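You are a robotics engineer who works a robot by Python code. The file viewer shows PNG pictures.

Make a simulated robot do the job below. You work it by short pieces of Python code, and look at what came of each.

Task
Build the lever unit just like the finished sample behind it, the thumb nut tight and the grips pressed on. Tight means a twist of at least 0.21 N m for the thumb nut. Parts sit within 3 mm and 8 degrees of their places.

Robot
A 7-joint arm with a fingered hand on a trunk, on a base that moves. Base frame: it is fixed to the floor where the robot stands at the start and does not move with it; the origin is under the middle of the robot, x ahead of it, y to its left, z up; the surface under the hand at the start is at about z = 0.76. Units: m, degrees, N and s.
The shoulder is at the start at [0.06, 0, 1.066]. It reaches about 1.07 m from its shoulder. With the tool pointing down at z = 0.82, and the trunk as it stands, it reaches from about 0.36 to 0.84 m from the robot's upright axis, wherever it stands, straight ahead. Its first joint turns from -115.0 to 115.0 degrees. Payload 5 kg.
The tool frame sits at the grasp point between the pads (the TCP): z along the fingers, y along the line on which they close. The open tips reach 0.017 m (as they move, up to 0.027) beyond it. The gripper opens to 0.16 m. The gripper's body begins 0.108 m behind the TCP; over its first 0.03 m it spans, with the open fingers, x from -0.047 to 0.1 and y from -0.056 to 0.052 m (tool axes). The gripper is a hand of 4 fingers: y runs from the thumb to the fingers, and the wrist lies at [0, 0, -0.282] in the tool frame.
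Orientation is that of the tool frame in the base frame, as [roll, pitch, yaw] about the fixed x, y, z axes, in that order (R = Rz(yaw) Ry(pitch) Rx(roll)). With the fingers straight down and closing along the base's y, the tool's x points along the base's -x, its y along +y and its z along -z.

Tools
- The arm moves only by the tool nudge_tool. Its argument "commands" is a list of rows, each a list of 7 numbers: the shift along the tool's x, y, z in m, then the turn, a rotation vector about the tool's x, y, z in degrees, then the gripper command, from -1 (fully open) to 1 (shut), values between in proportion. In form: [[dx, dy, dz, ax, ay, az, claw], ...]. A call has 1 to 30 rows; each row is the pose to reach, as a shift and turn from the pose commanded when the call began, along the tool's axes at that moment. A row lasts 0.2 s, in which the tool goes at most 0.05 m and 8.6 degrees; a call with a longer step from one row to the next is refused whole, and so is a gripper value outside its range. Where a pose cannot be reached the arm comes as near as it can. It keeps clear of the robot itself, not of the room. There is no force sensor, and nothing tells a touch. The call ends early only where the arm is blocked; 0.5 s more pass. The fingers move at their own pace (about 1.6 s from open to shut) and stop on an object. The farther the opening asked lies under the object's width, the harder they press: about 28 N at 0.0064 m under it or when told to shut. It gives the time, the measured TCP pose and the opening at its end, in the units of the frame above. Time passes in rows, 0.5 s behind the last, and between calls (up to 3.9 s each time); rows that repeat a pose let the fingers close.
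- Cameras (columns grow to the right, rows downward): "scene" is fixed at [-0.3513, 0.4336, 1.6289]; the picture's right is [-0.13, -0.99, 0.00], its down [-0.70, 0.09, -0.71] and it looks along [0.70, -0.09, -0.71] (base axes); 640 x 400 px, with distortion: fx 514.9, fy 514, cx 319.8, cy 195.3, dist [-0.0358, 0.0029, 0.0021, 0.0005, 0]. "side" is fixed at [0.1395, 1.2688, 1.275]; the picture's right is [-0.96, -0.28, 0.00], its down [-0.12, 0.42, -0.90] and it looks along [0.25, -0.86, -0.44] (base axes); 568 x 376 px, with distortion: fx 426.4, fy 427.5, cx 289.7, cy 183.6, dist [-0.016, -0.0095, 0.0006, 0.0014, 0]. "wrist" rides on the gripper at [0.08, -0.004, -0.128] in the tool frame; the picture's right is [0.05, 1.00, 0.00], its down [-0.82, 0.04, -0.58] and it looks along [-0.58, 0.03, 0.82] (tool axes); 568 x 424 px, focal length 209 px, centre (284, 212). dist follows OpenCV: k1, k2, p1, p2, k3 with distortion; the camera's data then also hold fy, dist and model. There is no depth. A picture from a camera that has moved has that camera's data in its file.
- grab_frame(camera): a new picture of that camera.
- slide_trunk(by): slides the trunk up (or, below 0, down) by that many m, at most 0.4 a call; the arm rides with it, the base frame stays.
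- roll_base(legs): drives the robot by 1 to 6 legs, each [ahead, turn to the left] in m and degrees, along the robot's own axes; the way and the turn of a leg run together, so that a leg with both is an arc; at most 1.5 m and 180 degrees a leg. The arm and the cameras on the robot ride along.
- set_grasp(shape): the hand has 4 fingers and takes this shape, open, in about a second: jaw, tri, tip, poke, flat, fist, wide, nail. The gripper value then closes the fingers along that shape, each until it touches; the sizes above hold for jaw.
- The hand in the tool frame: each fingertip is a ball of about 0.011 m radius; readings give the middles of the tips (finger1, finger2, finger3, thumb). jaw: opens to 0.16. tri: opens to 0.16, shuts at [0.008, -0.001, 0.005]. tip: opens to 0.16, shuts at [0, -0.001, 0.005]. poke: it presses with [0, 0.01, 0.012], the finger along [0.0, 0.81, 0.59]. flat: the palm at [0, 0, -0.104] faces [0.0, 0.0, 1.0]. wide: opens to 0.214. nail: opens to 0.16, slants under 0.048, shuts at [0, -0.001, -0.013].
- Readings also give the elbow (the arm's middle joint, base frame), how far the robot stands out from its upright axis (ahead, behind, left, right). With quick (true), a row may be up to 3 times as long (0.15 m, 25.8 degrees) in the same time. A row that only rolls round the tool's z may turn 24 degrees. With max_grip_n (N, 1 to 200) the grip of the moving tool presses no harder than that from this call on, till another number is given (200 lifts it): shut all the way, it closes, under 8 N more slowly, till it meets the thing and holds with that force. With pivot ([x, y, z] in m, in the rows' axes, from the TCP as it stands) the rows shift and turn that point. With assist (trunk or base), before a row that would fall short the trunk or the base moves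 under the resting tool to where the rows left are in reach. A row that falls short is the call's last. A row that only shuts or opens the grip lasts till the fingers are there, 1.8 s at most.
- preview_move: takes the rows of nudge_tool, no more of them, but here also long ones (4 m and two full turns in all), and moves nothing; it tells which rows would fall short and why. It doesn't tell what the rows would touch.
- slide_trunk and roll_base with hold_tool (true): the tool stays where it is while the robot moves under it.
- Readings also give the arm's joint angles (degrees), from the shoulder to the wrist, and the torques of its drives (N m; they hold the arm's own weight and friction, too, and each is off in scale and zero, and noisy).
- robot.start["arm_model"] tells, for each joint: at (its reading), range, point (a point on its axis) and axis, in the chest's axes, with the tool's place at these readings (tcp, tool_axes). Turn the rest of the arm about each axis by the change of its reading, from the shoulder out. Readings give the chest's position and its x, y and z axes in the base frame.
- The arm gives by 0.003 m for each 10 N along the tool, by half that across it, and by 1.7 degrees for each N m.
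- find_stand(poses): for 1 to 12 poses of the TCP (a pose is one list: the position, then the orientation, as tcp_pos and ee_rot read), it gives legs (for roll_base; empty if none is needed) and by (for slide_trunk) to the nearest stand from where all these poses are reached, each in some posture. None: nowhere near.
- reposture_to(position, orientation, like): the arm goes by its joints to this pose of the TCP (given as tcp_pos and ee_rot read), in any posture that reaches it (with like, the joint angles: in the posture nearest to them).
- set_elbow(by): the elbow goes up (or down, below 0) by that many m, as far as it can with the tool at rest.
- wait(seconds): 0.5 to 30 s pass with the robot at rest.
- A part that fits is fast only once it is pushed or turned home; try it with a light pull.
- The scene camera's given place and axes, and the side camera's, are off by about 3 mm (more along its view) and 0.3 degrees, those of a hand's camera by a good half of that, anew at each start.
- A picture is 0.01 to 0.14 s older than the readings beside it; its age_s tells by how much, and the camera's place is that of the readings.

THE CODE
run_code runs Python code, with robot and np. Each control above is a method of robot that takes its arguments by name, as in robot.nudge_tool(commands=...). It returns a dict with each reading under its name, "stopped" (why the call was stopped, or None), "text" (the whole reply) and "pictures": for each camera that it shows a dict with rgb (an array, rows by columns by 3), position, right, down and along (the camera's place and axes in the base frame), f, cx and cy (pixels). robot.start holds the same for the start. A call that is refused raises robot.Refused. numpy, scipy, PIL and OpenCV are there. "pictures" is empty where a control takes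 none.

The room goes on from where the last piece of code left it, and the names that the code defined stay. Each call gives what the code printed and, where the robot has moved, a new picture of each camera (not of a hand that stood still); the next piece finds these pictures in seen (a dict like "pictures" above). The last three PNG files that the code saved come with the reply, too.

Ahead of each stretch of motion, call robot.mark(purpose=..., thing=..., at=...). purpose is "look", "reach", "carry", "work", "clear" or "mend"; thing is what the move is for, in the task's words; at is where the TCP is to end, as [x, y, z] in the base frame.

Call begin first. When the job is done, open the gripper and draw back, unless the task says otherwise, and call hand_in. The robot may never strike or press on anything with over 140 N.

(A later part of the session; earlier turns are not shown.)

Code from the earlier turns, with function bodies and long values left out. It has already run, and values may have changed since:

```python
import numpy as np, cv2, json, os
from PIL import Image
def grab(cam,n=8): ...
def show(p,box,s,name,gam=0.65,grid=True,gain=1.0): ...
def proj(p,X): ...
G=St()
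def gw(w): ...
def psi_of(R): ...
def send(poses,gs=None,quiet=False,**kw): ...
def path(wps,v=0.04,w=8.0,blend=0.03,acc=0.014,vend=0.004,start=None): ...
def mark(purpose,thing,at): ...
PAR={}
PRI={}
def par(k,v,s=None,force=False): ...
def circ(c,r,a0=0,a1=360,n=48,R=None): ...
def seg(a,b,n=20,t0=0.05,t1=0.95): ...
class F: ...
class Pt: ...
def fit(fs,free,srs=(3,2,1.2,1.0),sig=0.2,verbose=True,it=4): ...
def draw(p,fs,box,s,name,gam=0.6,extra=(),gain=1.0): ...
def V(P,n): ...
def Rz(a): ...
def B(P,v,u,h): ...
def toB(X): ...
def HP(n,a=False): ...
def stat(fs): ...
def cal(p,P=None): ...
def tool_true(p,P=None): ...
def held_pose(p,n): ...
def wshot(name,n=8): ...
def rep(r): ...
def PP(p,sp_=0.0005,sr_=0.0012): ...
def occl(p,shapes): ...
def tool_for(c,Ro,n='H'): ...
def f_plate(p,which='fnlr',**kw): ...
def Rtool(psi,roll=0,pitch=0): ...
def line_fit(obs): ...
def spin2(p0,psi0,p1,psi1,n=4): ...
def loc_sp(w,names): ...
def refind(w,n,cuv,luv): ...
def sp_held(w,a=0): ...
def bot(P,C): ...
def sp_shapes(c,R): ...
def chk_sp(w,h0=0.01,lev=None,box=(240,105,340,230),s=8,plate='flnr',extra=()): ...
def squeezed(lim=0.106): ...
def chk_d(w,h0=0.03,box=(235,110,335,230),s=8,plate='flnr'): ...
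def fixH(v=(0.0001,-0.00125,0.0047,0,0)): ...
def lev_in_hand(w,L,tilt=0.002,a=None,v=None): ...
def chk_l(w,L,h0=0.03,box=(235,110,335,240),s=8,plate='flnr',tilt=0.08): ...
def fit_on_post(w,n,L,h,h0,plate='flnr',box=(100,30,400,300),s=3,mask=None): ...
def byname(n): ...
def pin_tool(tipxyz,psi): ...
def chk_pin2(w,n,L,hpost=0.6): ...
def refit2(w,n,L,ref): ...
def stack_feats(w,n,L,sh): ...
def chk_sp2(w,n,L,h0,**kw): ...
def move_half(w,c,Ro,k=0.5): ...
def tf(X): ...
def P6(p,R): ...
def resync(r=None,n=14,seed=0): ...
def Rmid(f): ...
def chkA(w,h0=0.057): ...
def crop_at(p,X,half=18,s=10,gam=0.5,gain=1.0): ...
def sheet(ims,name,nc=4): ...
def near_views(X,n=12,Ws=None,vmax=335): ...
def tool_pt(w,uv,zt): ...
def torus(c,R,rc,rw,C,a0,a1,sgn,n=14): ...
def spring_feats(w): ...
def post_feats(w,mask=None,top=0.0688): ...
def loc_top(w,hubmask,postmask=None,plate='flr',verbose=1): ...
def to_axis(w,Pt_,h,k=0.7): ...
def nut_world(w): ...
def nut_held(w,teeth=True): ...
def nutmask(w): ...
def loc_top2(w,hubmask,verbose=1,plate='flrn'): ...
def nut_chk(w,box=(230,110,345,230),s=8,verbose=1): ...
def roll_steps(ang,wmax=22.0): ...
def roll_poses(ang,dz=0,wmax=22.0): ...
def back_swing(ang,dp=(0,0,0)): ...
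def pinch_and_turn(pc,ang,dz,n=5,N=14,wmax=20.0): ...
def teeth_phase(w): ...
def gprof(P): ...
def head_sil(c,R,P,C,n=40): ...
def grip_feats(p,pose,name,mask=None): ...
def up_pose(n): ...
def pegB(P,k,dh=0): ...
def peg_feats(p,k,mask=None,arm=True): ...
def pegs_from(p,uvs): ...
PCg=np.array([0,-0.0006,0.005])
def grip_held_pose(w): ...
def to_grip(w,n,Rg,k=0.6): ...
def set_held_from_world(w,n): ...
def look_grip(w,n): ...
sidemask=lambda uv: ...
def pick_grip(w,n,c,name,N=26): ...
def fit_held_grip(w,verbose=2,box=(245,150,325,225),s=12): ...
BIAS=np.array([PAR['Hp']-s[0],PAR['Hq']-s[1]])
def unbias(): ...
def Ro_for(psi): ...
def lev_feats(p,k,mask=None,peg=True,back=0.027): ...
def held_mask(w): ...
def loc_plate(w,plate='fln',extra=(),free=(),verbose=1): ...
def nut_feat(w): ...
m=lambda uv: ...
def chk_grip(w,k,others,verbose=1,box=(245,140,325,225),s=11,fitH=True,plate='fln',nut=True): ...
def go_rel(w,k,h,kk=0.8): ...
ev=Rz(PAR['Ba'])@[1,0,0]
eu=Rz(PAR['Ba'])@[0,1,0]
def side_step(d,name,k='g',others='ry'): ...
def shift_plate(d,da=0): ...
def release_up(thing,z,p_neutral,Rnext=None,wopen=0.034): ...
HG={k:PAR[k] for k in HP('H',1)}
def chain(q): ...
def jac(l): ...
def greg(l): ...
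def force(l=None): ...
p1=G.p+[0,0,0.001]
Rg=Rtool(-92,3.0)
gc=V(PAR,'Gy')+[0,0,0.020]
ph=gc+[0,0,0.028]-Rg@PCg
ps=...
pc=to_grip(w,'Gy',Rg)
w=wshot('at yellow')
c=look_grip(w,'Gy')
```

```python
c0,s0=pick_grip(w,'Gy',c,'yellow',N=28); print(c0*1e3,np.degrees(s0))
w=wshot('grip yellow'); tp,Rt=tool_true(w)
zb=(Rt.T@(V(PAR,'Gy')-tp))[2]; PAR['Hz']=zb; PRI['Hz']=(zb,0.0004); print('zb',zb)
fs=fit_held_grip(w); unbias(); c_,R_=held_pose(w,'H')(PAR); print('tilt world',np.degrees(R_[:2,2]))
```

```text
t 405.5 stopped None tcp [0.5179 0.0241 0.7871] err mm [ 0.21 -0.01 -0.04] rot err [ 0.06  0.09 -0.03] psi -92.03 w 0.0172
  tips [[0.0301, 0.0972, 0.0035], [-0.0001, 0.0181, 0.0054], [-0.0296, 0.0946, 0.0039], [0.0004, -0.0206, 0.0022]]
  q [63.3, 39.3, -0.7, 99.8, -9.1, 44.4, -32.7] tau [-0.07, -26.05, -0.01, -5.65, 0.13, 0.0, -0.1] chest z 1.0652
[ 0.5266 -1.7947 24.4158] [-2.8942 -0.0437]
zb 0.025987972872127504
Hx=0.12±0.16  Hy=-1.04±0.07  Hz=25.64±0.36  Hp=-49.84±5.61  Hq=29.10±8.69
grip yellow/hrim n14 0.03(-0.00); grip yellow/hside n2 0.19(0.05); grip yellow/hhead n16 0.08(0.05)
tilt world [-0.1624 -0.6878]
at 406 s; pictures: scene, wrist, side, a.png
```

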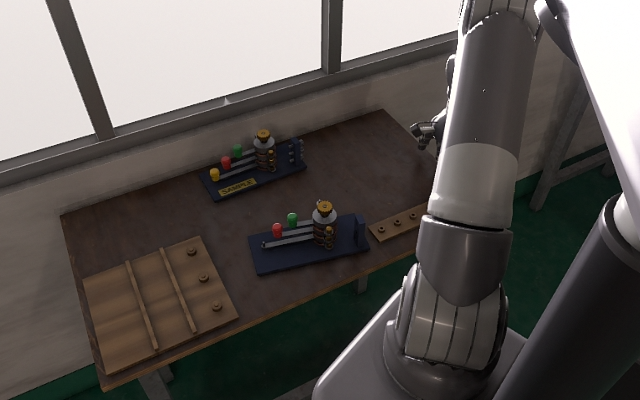

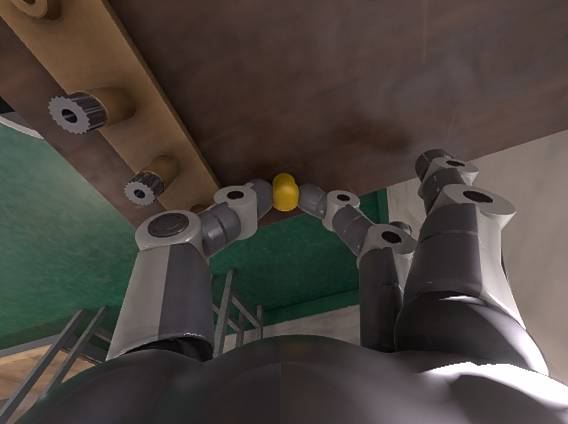

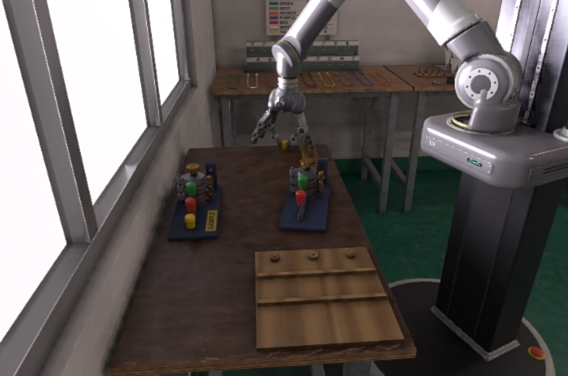

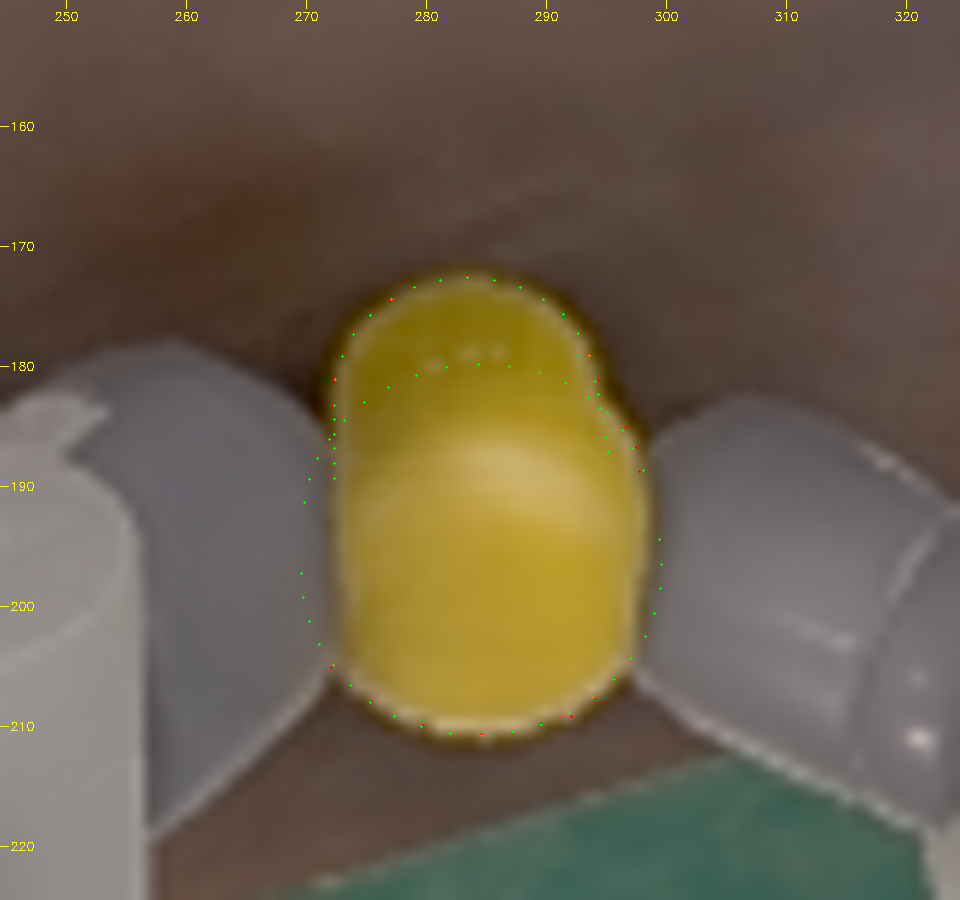

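```python
PAR['Hp']=np.radians(-2.9); PAR['Hq']=np.radians(0.3); PAR['Hz']=0.0256
HG={k:PAR[k] for k in HP('H',1)}
Rog=Ro_for(-86)
pt,Rt=tool_for(pegB(PAR,'y',0.011+0.005),Rog); print(pt,psi_of(Rt))
mark('carry','yellow grip',pt-[0,0,0.016])
wps=[(G.p+[0,0,0.03],G.R.copy(),0.02),(np.array([0.51,0.10,0.86]),Rtool(-91,3)),(np.array([0.47,0.42,0.87]),Rtool(-88,3)),(pt+[0.006,0.004,0.036],Rt),(pt,Rt,0.012)]
ps=path(wps,v=0.045,blend=0.02); print(len(ps))
for p_,R_ in ps[-9:]: print((toB(p_)*1e3).round(1),round(psi_of(R_),1))
r=send(ps)
w=wshot('yellow at peg')
def chk_y(w,verbose=1,see_end=True):
    for kk,v in HG.items(): par(kk,v,None,True)
    PRI['Hz']=(HG['Hz'],0.0004); PRI['Hp']=(HG['Hp'],0.02); PRI['Hq']=(HG['Hq']+BIAS[1],0.02); PRI['Hx']=(HG['Hx'],0.002); PRI['Hy']=(HG['Hy'],0.002)
    fs=fit_held_grip(w,verbose=verbose); unbias()
    c,R=held_pose(w,'H')(PAR); mh=occl(w,[np.vstack([circ(c,0.009,R=R)[0],circ(c+R[:,2]*0.022,0.0112,R=R)[0]])])
    ex=lev_feats(w,'y',lambda uv:uv[:,1]<172,peg=False)[1:] if see_end else []
    g=loc_plate(w,'fln',extra=ex,verbose=verbose)
    c,R=held_pose(w,'H')(PAR); d=(toB(c)-toB(pegB(PAR,'y')))*1e3
    print('grip bottom',(toB(c)*1e3).round(2),'rel peg foot',d.round(2),'tilt',np.degrees(Rz(PAR['Ba']).T@R[:,2])[:2].round(1))
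    draw(w,fs+g+lev_feats(w,'y',peg=False)[1:],(215,110,345,240),7,'a.png'); return g
g=chk_y(w)
```

```text
[0.3513 0.4627 0.8211] -86.0
18
[112.3   7.3  97.7] -88.6
[113.4  51.9  99.1] -88.2
[89.8 86.4 96.7] -87.5
[ 52.9 108.6  92.2] -86.8
[ 25.9 124.8  88.9] -86.3
[ 11.6 132.4  82.1] -86.1
[  6.7 133.5  71.9] -86.0
[  4.6 132.5  60.3] -86.0
[  2.8 131.7  50.8] -86.0
t 409.5 stopped None tcp [0.3506 0.4627 0.8202] err mm [-0.71 -0.09 -0.92] rot err [-0.01  0.21 -0.02] psi -86.02 w 0.0172
  tips [[0.0302, 0.0951, 0.0042], [-0.0001, 0.0181, 0.0054], [-0.0296, 0.0946, 0.0039], [0.0004, -0.0206, 0.0022]]
  q [13.8, 21.8, 4.7, 125.3, -15.5, 36.0, 25.3] tau [0.38, -18.82, 0.18, -4.99, 0.09, -0.13, -0.15] chest z 1.0649
Hx=0.38±0.16  Hy=-1.02±0.06  Hz=25.38±0.35  Hp=-51.08±5.57  Hq=28.95±8.21
yellow at peg_dx=0.76±0.21  yellow at peg_dy=2.23±0.20  yellow at peg_dz=-0.34±0.46  yellow at peg_rx=0.01±1.20  yellow at peg_ry=-0.05±1.19  yellow at peg_rz=-0.12±1.16
yellow at peg/plf n4 0.59(0.46); yellow at peg/pll n20 0.24(0.10); yellow at peg/pln n3 0.13(-0.04); yellow at peg/endy n4 0.18(0.18)
true-cmd [ 0.0502  2.1422 -1.2678]
grip bottom [  3.41 134.01  24.15] rel peg foot [ 0.31  2.38 14.95] tilt [ 0.1 -0.3]
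at 409 s; pictures: scene, wrist, side, a.png
```

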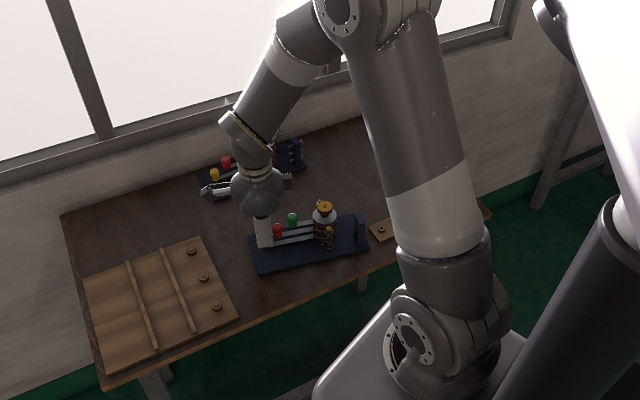

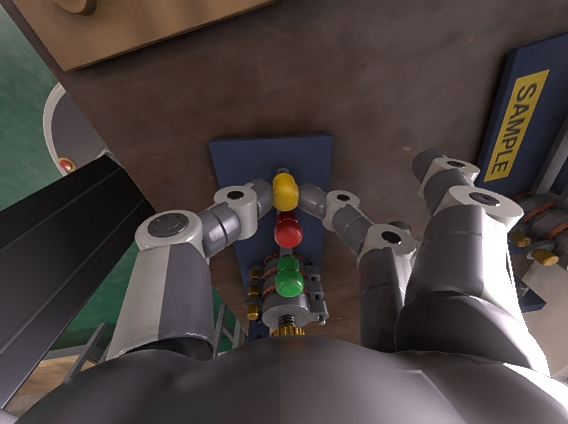

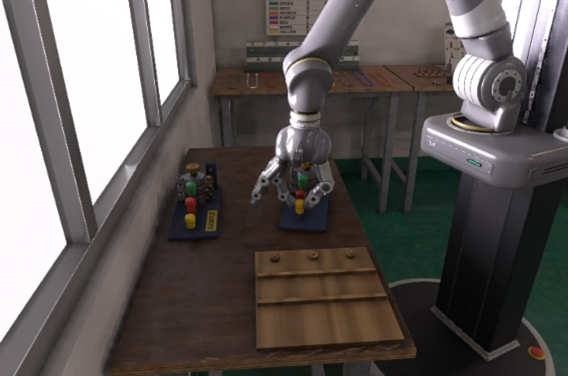

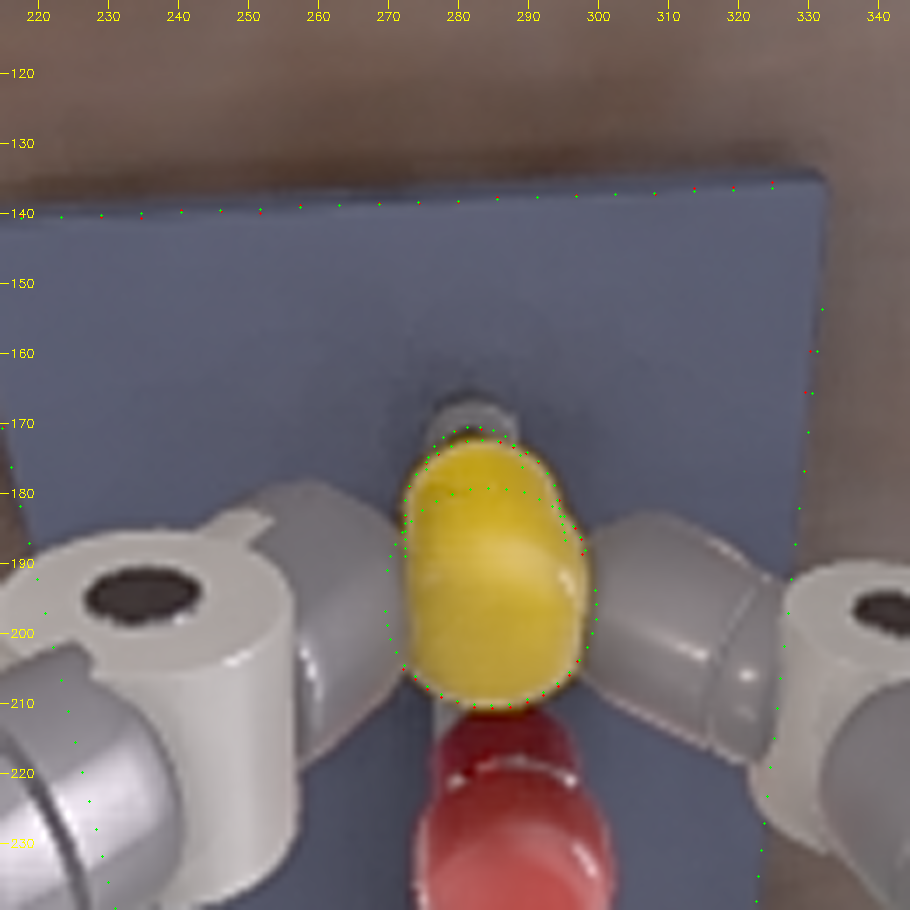

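```python
def grip_on(k): return lambda P:(pegB(P,k),np.eye(3))
def chk_y(w,verbose=1,see_end=True):
    for kk,v in HG.items(): par(kk,v,None,True)
    PRI['Hz']=(HG['Hz'],0.0004); PRI['Hp']=(HG['Hp'],0.02); PRI['Hq']=(HG['Hq']+BIAS[1],0.02); PRI['Hx']=(HG['Hx'],0.002); PRI['Hy']=(HG['Hy'],0.002)
    fs=fit_held_grip(w,verbose=verbose); unbias()
    ks=PP(w,0.0015,0.0012); PRI[w['name']+'_dz']=(0,0.0007); PAR[w['name']+'_dx']=0.0007
    g=f_plate(w,'fn')+[F(w,lambda P,C:seg(B(P,-P['v0'],P['u1'],0),B(P,P['v1'],P['u1'],0),20),name='pltop',pol=0)]
    for f in g: f.mask=lambda uv:uv[:,1]<176; f.w=0.4
    if see_end: g+=lev_feats(w,'y',lambda uv:uv[:,1]<171.5,peg=False)[1:]
    gr=grip_feats(w,grip_on('r'),'r',mask=lambda uv:(uv[:,1]>216))[1:]
    for f in gr: f.w=0.4
    g+=gr
    fit(g,ks,srs=(1.5,1.2,1),verbose=verbose)
    if verbose: stat(g)
    c,R=held_pose(w,'H')(PAR); d=(toB(c)-toB(pegB(PAR,'y')))*1e3
    print('grip bottom',(toB(c)*1e3).round(2),'rel peg foot',d.round(2),'tilt',np.degrees(Rz(PAR['Ba']).T@R[:,2])[:2].round(1))
    draw(w,fs+g+lev_feats(w,'y',peg=False)[1:],(235,125,340,255),8,'a.png'); return g
g=chk_y(w)
```

```text
Hx=0.38±0.16  Hy=-1.02±0.06  Hz=25.38±0.35  Hp=-51.08±5.57  Hq=28.95±8.21
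yellow at peg_dx=1.36±0.09  yellow at peg_dy=-0.88±0.15  yellow at peg_dz=-0.46±0.26  yellow at peg_rx=0.01±1.20  yellow at peg_ry=-0.09±1.12  yellow at peg_rz=-0.24±1.13
yellow at peg/plf n5 0.66(0.66); yellow at peg/pln n4 0.24(-0.24); yellow at peg/pltop n20 0.23(-0.05); yellow at peg/endy n9 0.11(-0.09); yellow at peg/rside n7 0.09(-0.06); yellow at peg/rhead n28 0.18(0.15)
grip bottom [  3.54 130.83  24.04] rel peg foot [ 0.44 -0.79 14.84] tilt [ 0.1 -0.3]
at 409 s; pictures: a.png
```

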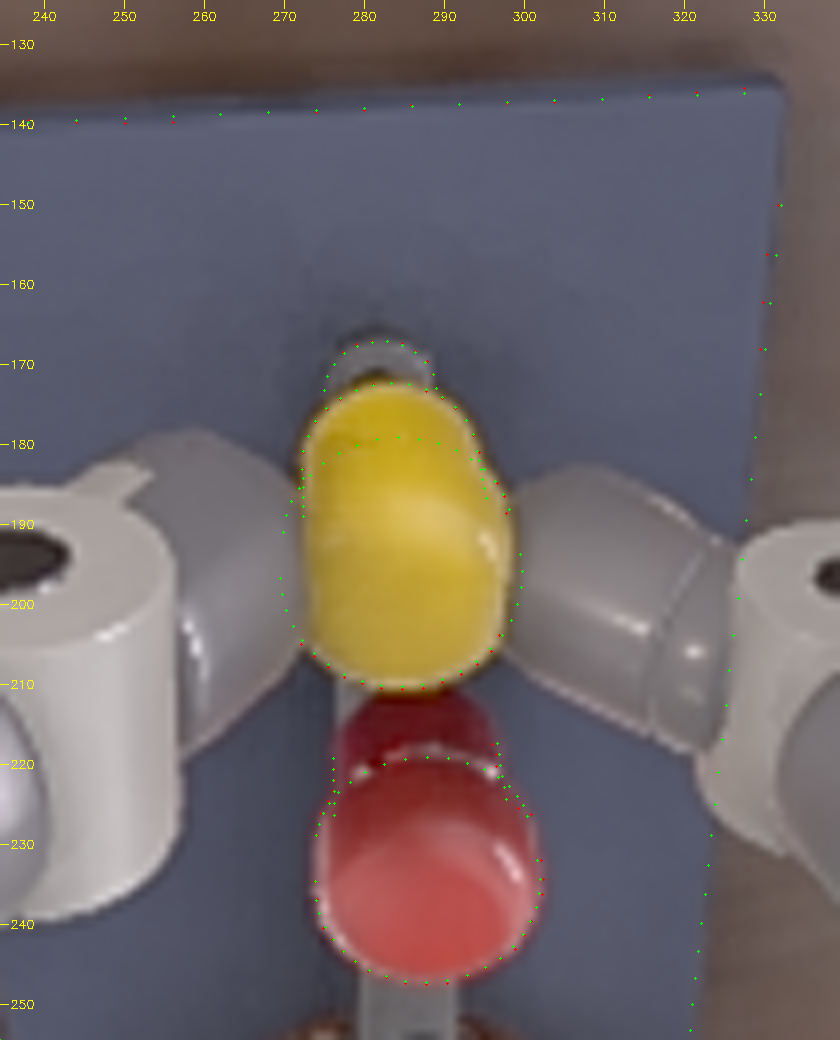

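```python
p1=go_rel(w,'y',0.0052,0.9)-0.00015*ev-0.0001*eu
pm=np.r_[p1[:2],G.p[2]-0.0015]
r=send(path([(pm,G.R.copy(),0.002),(p1,G.R.copy(),0.0025)],v=0.003,vend=0.002,blend=0)); print(force())
w=wshot('yellow half on'); g=chk_y(w,see_end=False)
```

```text
t 410.9 stopped None tcp [0.3508 0.464  0.8135] err mm [0.05 0.69 2.03] rot err [-0.02  0.31 -0.04] psi -86.04 w 0.0172
  tips [[0.0302, 0.0951, 0.0042], [-0.0001, 0.0181, 0.0054], [-0.0296, 0.0946, 0.0039], [0.0, -0.0189, 0.0034]]
  q [13.6, 22.7, 4.6, 125.3, -15.4, 34.8, 25.8] tau [-0.45, -18.88, -0.03, -4.58, -0.06, -0.09, -0.08] chest z 1.0649
(array([ 0.2, -0.2, -0.3]), array([0.4, 0.5, 1.3]))
Hx=0.46±0.16  Hy=-1.05±0.06  Hz=25.30±0.35  Hp=-59.33±5.51  Hq=31.17±8.28
yellow half on_dx=1.08±0.10  yellow half on_dy=-1.44±0.18  yellow half on_dz=-0.61±0.26  yellow half on_rx=-0.01±1.20  yellow half on_ry=-0.20±1.15  yellow half on_rz=-0.28±1.15
yellow half on/plf n4 0.83(0.83); yellow half on/pln n3 0.22(-0.22); yellow half on/pltop n20 0.35(0.18); yellow half on/rside n8 0.31(-0.31); yellow half on/rhead n28 0.19(0.12)
grip bottom [  3.43 131.69  17.28] rel peg foot [0.33 0.06 8.08] tilt [ 0.7 -0.5]
at 411 s; pictures: scene, wrist, side, a.png
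```

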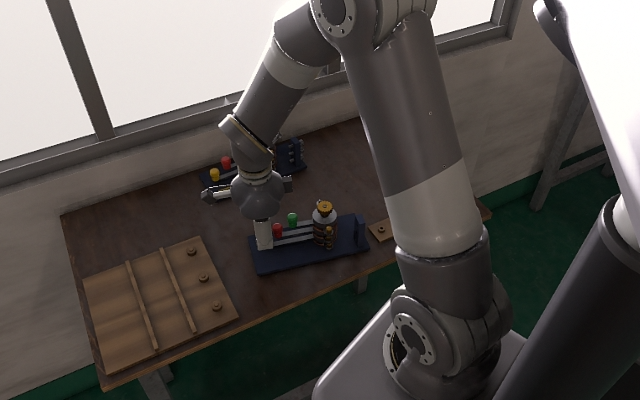

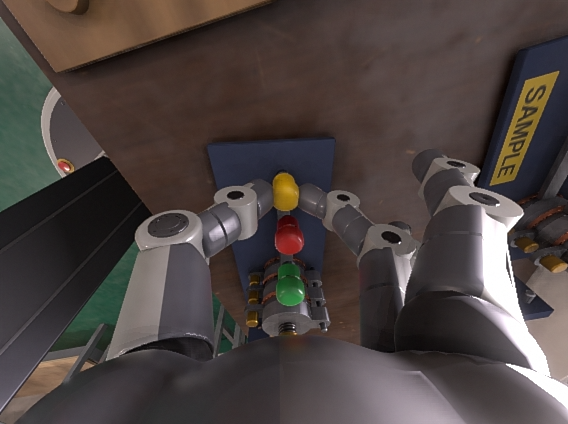

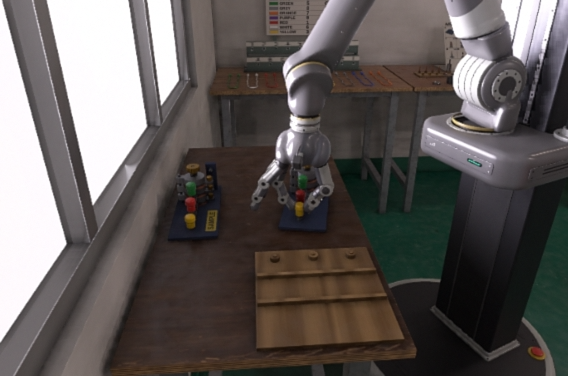

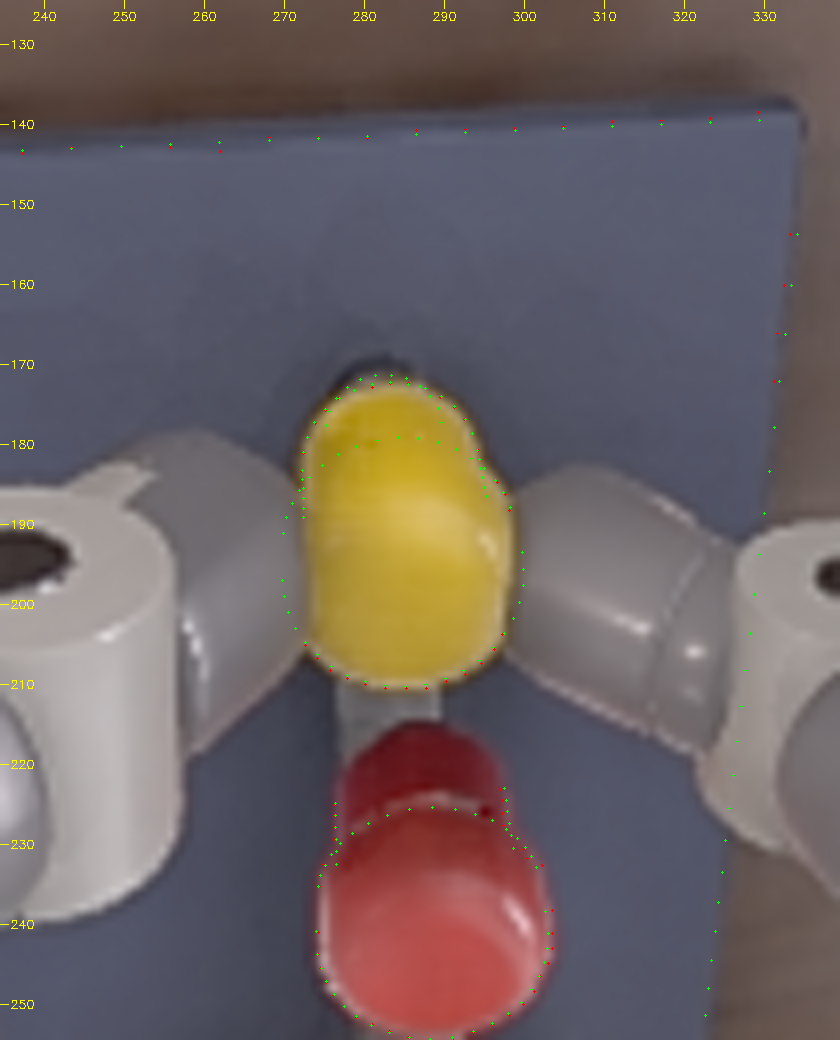

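```python
pseat=np.r_[(G.p-0.0001*ev)[:2],0.8046]
mark('work','yellow grip',pseat)
r=send(path([(pseat,G.R.copy()),(pseat+[0,0,-0.0125],G.R.copy())],v=0.003,vend=0.0015,blend=0)); print(force())
w=wshot('yellow pressed'); HG['Hz']=0.0243; g=chk_y(w,verbose=0,see_end=False); zpress=G.mp[2]
Image.open('a.png').save('b.png')
if force()[0][2]<-18:
    p1=np.r_[G.p[:2],zpress+0.0025]
    r=send(path([(p1,G.R.copy())],v=0.004,vend=0.001)); print(force())
    w=wshot('yellow pulled'); HG['Hz']=0.0252; g=chk_y(w,verbose=0,see_end=False)
```

```text
t 412.5 stopped None tcp [0.3494 0.4629 0.8025] err mm [-1.24 -0.33 10.42] rot err [ 0.16 -0.07 -0.03] psi -86.04 w 0.019
  tips [[0.0302, 0.0951, 0.0042], [0.0003, 0.0188, 0.0045], [-0.0296, 0.0946, 0.0039], [0.0, -0.0189, 0.0034]]
  q [14.4, 24.3, 5.6, 125.6, -16.4, 32.4, 28.1] tau [-0.22, -8.13, -0.06, 0.46, 0.14, -0.76, -0.06] chest z 1.0659
(array([  3.6,   1.9, -28.2]), array([0.4, 0.5, 1.4]))
grip bottom [  2.99 131.22   7.8 ] rel peg foot [-0.11 -0.41 -1.4 ] tilt [ 0.3 -1.1]
t 413.4 stopped None tcp [0.351  0.4627 0.8046] err mm [ 0.37 -0.54 -0.4 ] rot err [ 0.03  0.19 -0.04] psi -86.04 w 0.0182
  tips [[0.0302, 0.0951, 0.0042], [-0.0001, 0.0167, 0.0046], [-0.0296, 0.0946, 0.0039], [0.0, -0.0199, 0.0025]]
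  q [14.4, 23.8, 5.6, 125.6, -16.4, 33.2, 27.6] tau [0.3, -18.04, 0.24, -4.59, 0.1, -0.03, -0.14] chest z 1.065
(array([ 0.1,  0.1, -1.2]), array([0.4, 0.5, 1.4]))
grip bottom [  2.95 131.4    8.42] rel peg foot [-0.15 -0.23 -0.78] tilt [-0.1 -0.6]
at 413 s; pictures: scene, wrist, side, b.png, a.png
```

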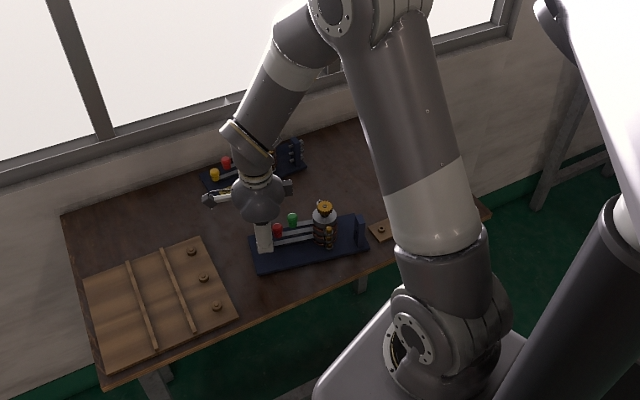

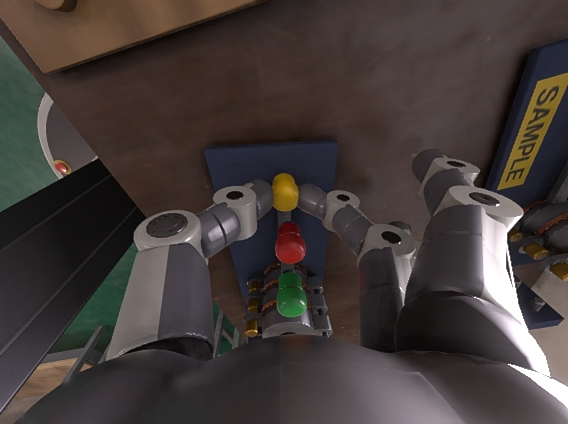

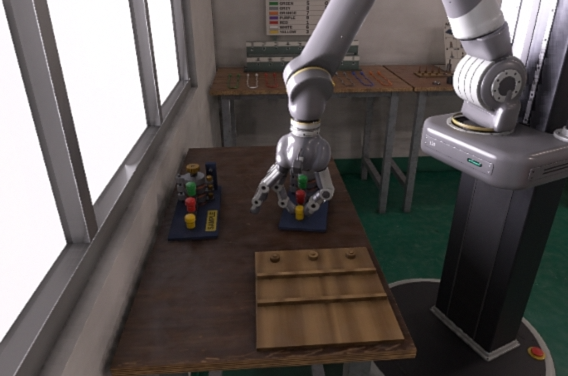

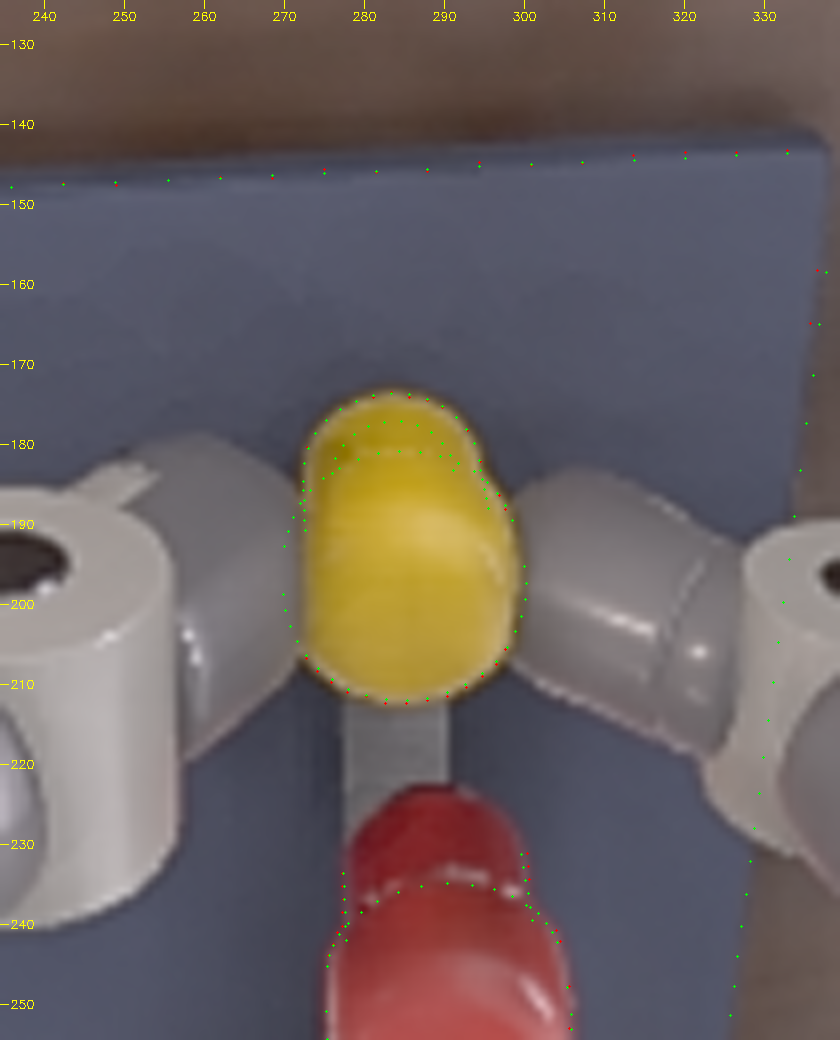

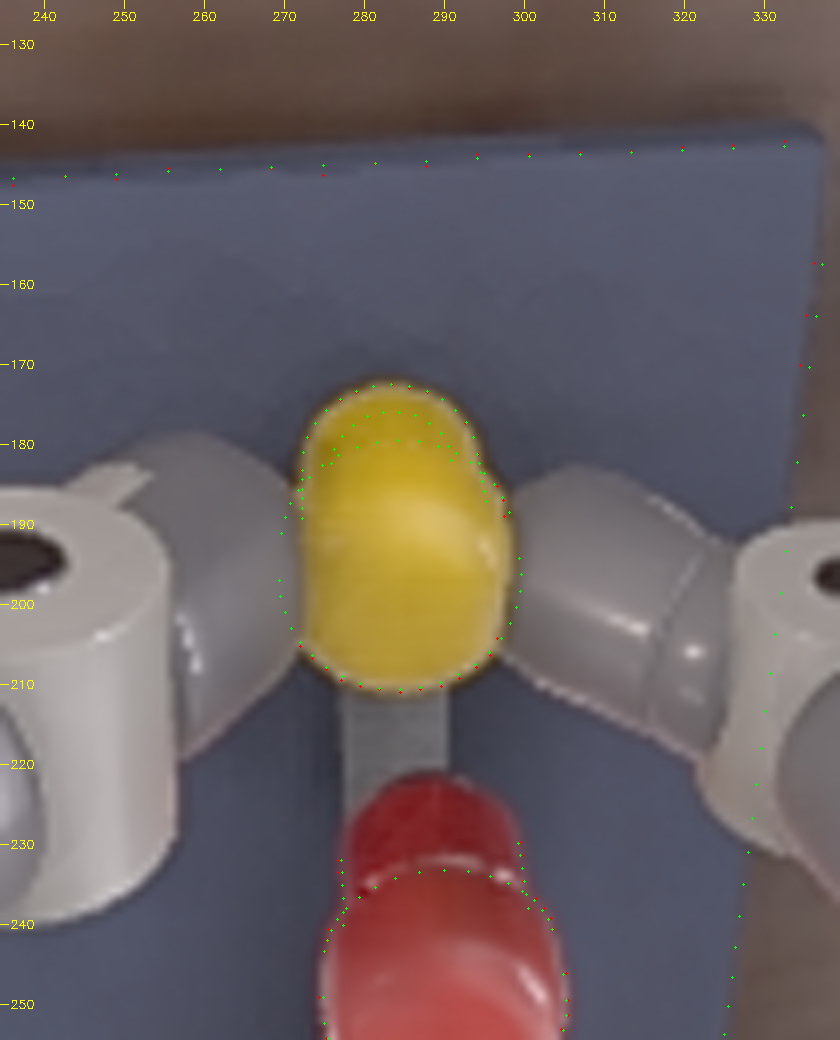

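```python
r=send([(G.p+[0,0,0.0008],G.R.copy()),(G.p+[0,0,0.0016],G.R.copy())]); print(force())
w=wshot('yellow pulled 2'); HG['Hz']=0.0254; g=chk_y(w,verbose=0,see_end=False)
```

```text
t 413.9 stopped None tcp [0.351  0.4627 0.8051] err mm [ 0.38 -0.55 -1.49] rot err [ 0.02  0.23 -0.03] psi -86.03 w 0.0181
  tips [[0.0302, 0.0951, 0.0042], [-0.0001, 0.0167, 0.0046], [-0.0296, 0.0946, 0.0039], [0.0, -0.0199, 0.0025]]
  q [14.4, 23.7, 5.6, 125.6, -16.4, 33.3, 27.6] tau [0.36, -21.4, 0.36, -5.41, 0.05, 0.2, -0.16] chest z 1.0652
(array([-1.1, -0.6,  6.6]), array([0.4, 0.5, 1.4]))
grip bottom [  2.98 131.47   8.49] rel peg foot [-0.12 -0.16 -0.71] tilt [-0.  -0.6]
at 414 s; pictures: scene, wrist, side, a.png
```

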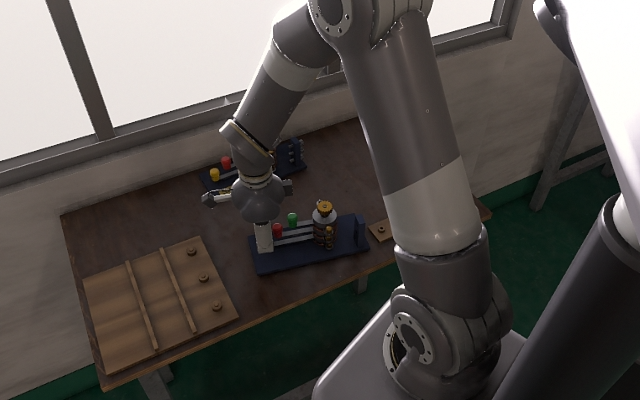

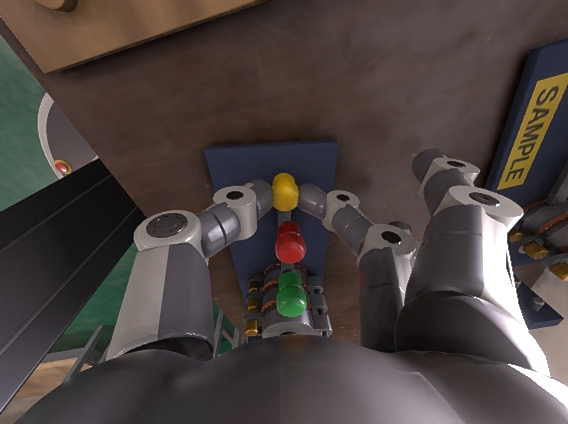

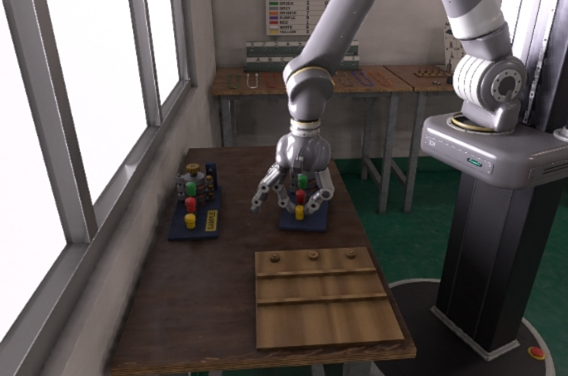

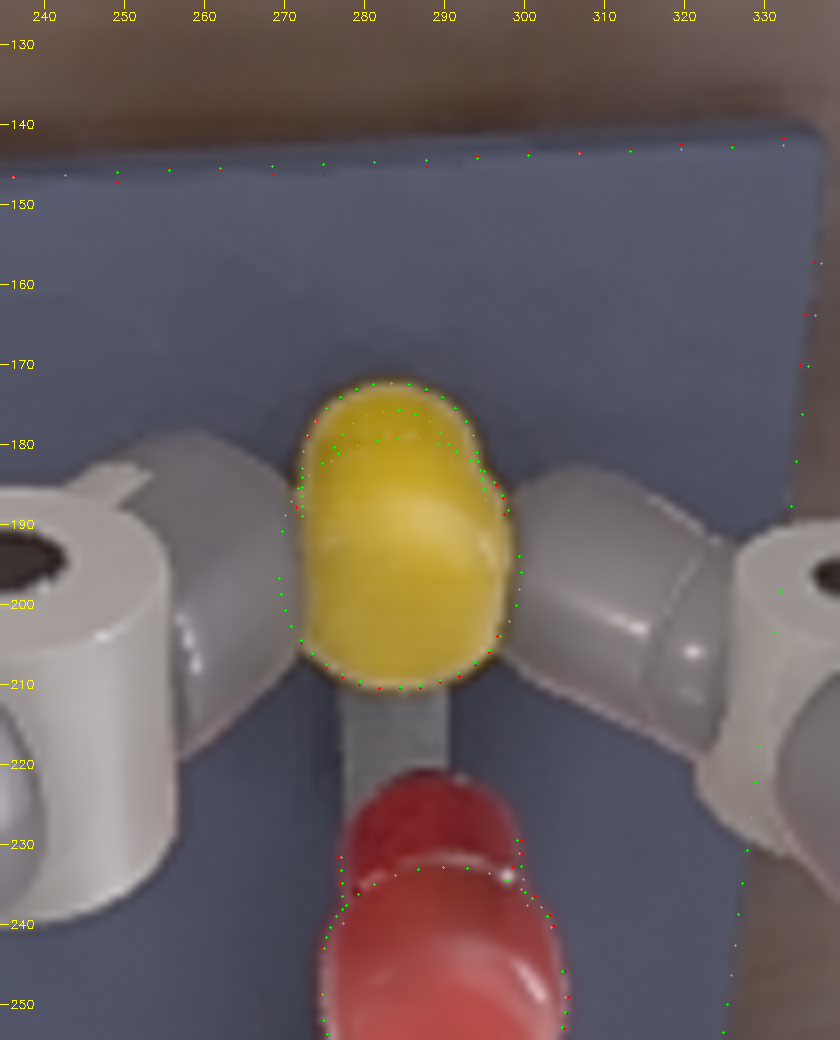

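```python
Bnow={k:PAR[k] for k in('Bx','By','Ax','Ay','Aa','Ba')}
shift_plate((0.0017,-0.0002))   # plate as it stood during the tightening
print({k:round(PAR[k]*1e3,2) for k in('splh_r','spl_r','sph_r','guide_r','post_r','hole_r','guide_v')})
keepP={k:PAR[k] for k in PAR if k[0]=='P' and len(k)==3}
ims=[]
for n in ['A released','nut stroke 3a','nut stroke 4a','nut stroke 4b','nut stroke 5a','nut stroke 5b','nut stroke 5c','nut stroke 5d','nut stroke 5e']:
    p=byname(n); X=B(PAR,0.035,0,0.069); uv=proj(cal(p),[X])[0]; x0,y0=int(uv[0])-16,int(uv[1])-16
    a=draw(p,[],(x0,y0,x0+32,y0+32),10,None,extra=[circ(X,PAR['spl_r'],n=24)[0],circ(X,PAR['splh_r'],n=12)[0],circ(B(PAR,0.035,0,0.0763),0.0025,n=8)[0]]); cv2.putText(a,n,(5,310),0,0.6,(0,255,0),1); ims.append(a)
sheet(ims,'a.png',5)
init={'nut stroke 3a':(0,2.5,1.6),'nut stroke 4a':(0,2.5,1.6),'nut stroke 4b':(0,2,1.3),'nut stroke 5a':(0.7,2.2,1.8),'nut stroke 5b':(2,3.8,2.9),'nut stroke 5c':(2.6,4.9,3.6),'nut stroke 5d':(3,5.2,4),'nut stroke 5e':(3,5.3,4.2)}
for n,vs in init.items():
    p=byname(n)
    for k,v_ in zip('yrg',vs): par('P'+k+'v',v_*1e-3,0.002,True)
    lf=sum([lev_feats(p,k,lambda uv:uv[:,1]>3) for k in 'gry'],[]); fit(lf,['P'+k+'v' for k in 'yrg'],srs=(1.5,1,1),verbose=0)
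    print(n,'v',[round(PAR['P'+k+'v']*1e3,2) for k in 'yrg'],'yaw',[round(-np.degrees(PAR['P'+k+'v']/PAR['P'+k+'u']),2) for k in 'yrg'])
PAR.update(Bnow); PAR.update(keepP)
```

```text
{'splh_r': np.float64(3.55), 'spl_r': np.float64(8.0), 'sph_r': np.float64(5.23), 'guide_r': np.float64(2.43), 'post_r': np.float64(4.59), 'hole_r': np.float64(5.36), 'guide_v': 35.0}
nut stroke 3a v [np.float64(-0.2), np.float64(2.32), np.float64(1.52)] yaw [np.float64(0.09), np.float64(-1.33), np.float64(-1.29)]
nut stroke 4a v [np.float64(0.36), np.float64(2.84), np.float64(2.17)] yaw [np.float64(-0.16), np.float64(-1.63), np.float64(-1.83)]
nut stroke 4b v [np.float64(0.01), np.float64(2.36), np.float64(2.11)] yaw [np.float64(-0.0), np.float64(-1.35), np.float64(-1.78)]
nut stroke 5a v [np.float64(0.74), np.float64(3.01), np.float64(2.29)] yaw [np.float64(-0.32), np.float64(-1.72), np.float64(-1.93)]
nut stroke 5b v [np.float64(1.82), np.float64(3.96), np.float64(2.97)] yaw [np.float64(-0.79), np.float64(-2.27), np.float64(-2.51)]
nut stroke 5c v [np.float64(2.85), np.float64(4.74), np.float64(3.6)] yaw [np.float64(-1.24), np.float64(-2.72), np.float64(-3.04)]
nut stroke 5d v [np.float64(2.99), np.float64(4.9), np.float64(3.65)] yaw [np.float64(-1.3), np.float64(-2.81), np.float64(-3.08)]
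nut stroke 5e v [np.float64(3.12), np.float64(5.0), np.float64(3.91)] yaw [np.float64(-1.36), np.float64(-2.87), np.float64(-3.3)]
at 414 s; pictures: a.png
```

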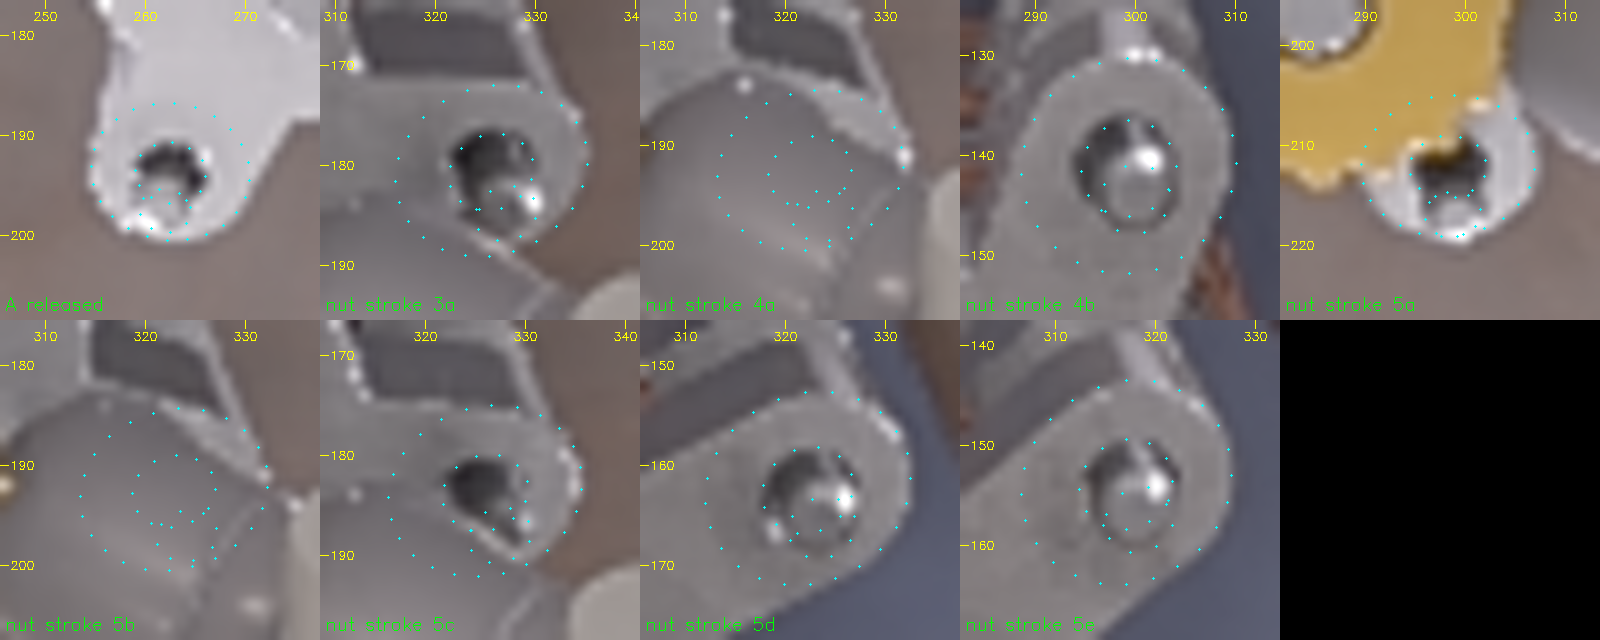

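```python
import inspect
print(G.p,G.g,psi_of(G.R))
```

```text
[0.3506 0.4633 0.8066] 1 -86.0
at 414 s; pictures: none, as the robot has not moved
```

```python
r=release_up('yellow grip',0.890,np.r_[G.p[:2],0.8048]); rep(r)
w=wshot('after yellow')
show(w,(0,0,568,424),2,'a.png',gam=0.7)
s1=grab('scene'); s2=grab('side')
show(s1,(200,60,440,260),4,'b.png',gam=0.7)
show(s2,(130,100,370,260),4,'c.png',gam=0.7)
```

```text
t 416.4 stopped None tcp [0.351  0.4631 0.8914] err mm [ 0.36 -0.19  1.37] rot err [ 0.01  0.18 -0.06] psi -86.06 w 0.0342
  tips [[0.0293, 0.1217, -0.0125], [0.0004, 0.0266, 0.0059], [-0.0297, 0.1249, -0.0149], [-0.0007, -0.0304, 0.0043]]
  q [15.4, 13.6, 6.7, 123.5, -17.1, 47.5, 20.6] tau [-0.35, -16.47, -0.11, -6.55, -0.06, 0.01, -0.12] chest z 1.0653
at 416 s; pictures: scene, wrist, side, a.png, b.png, c.png
```

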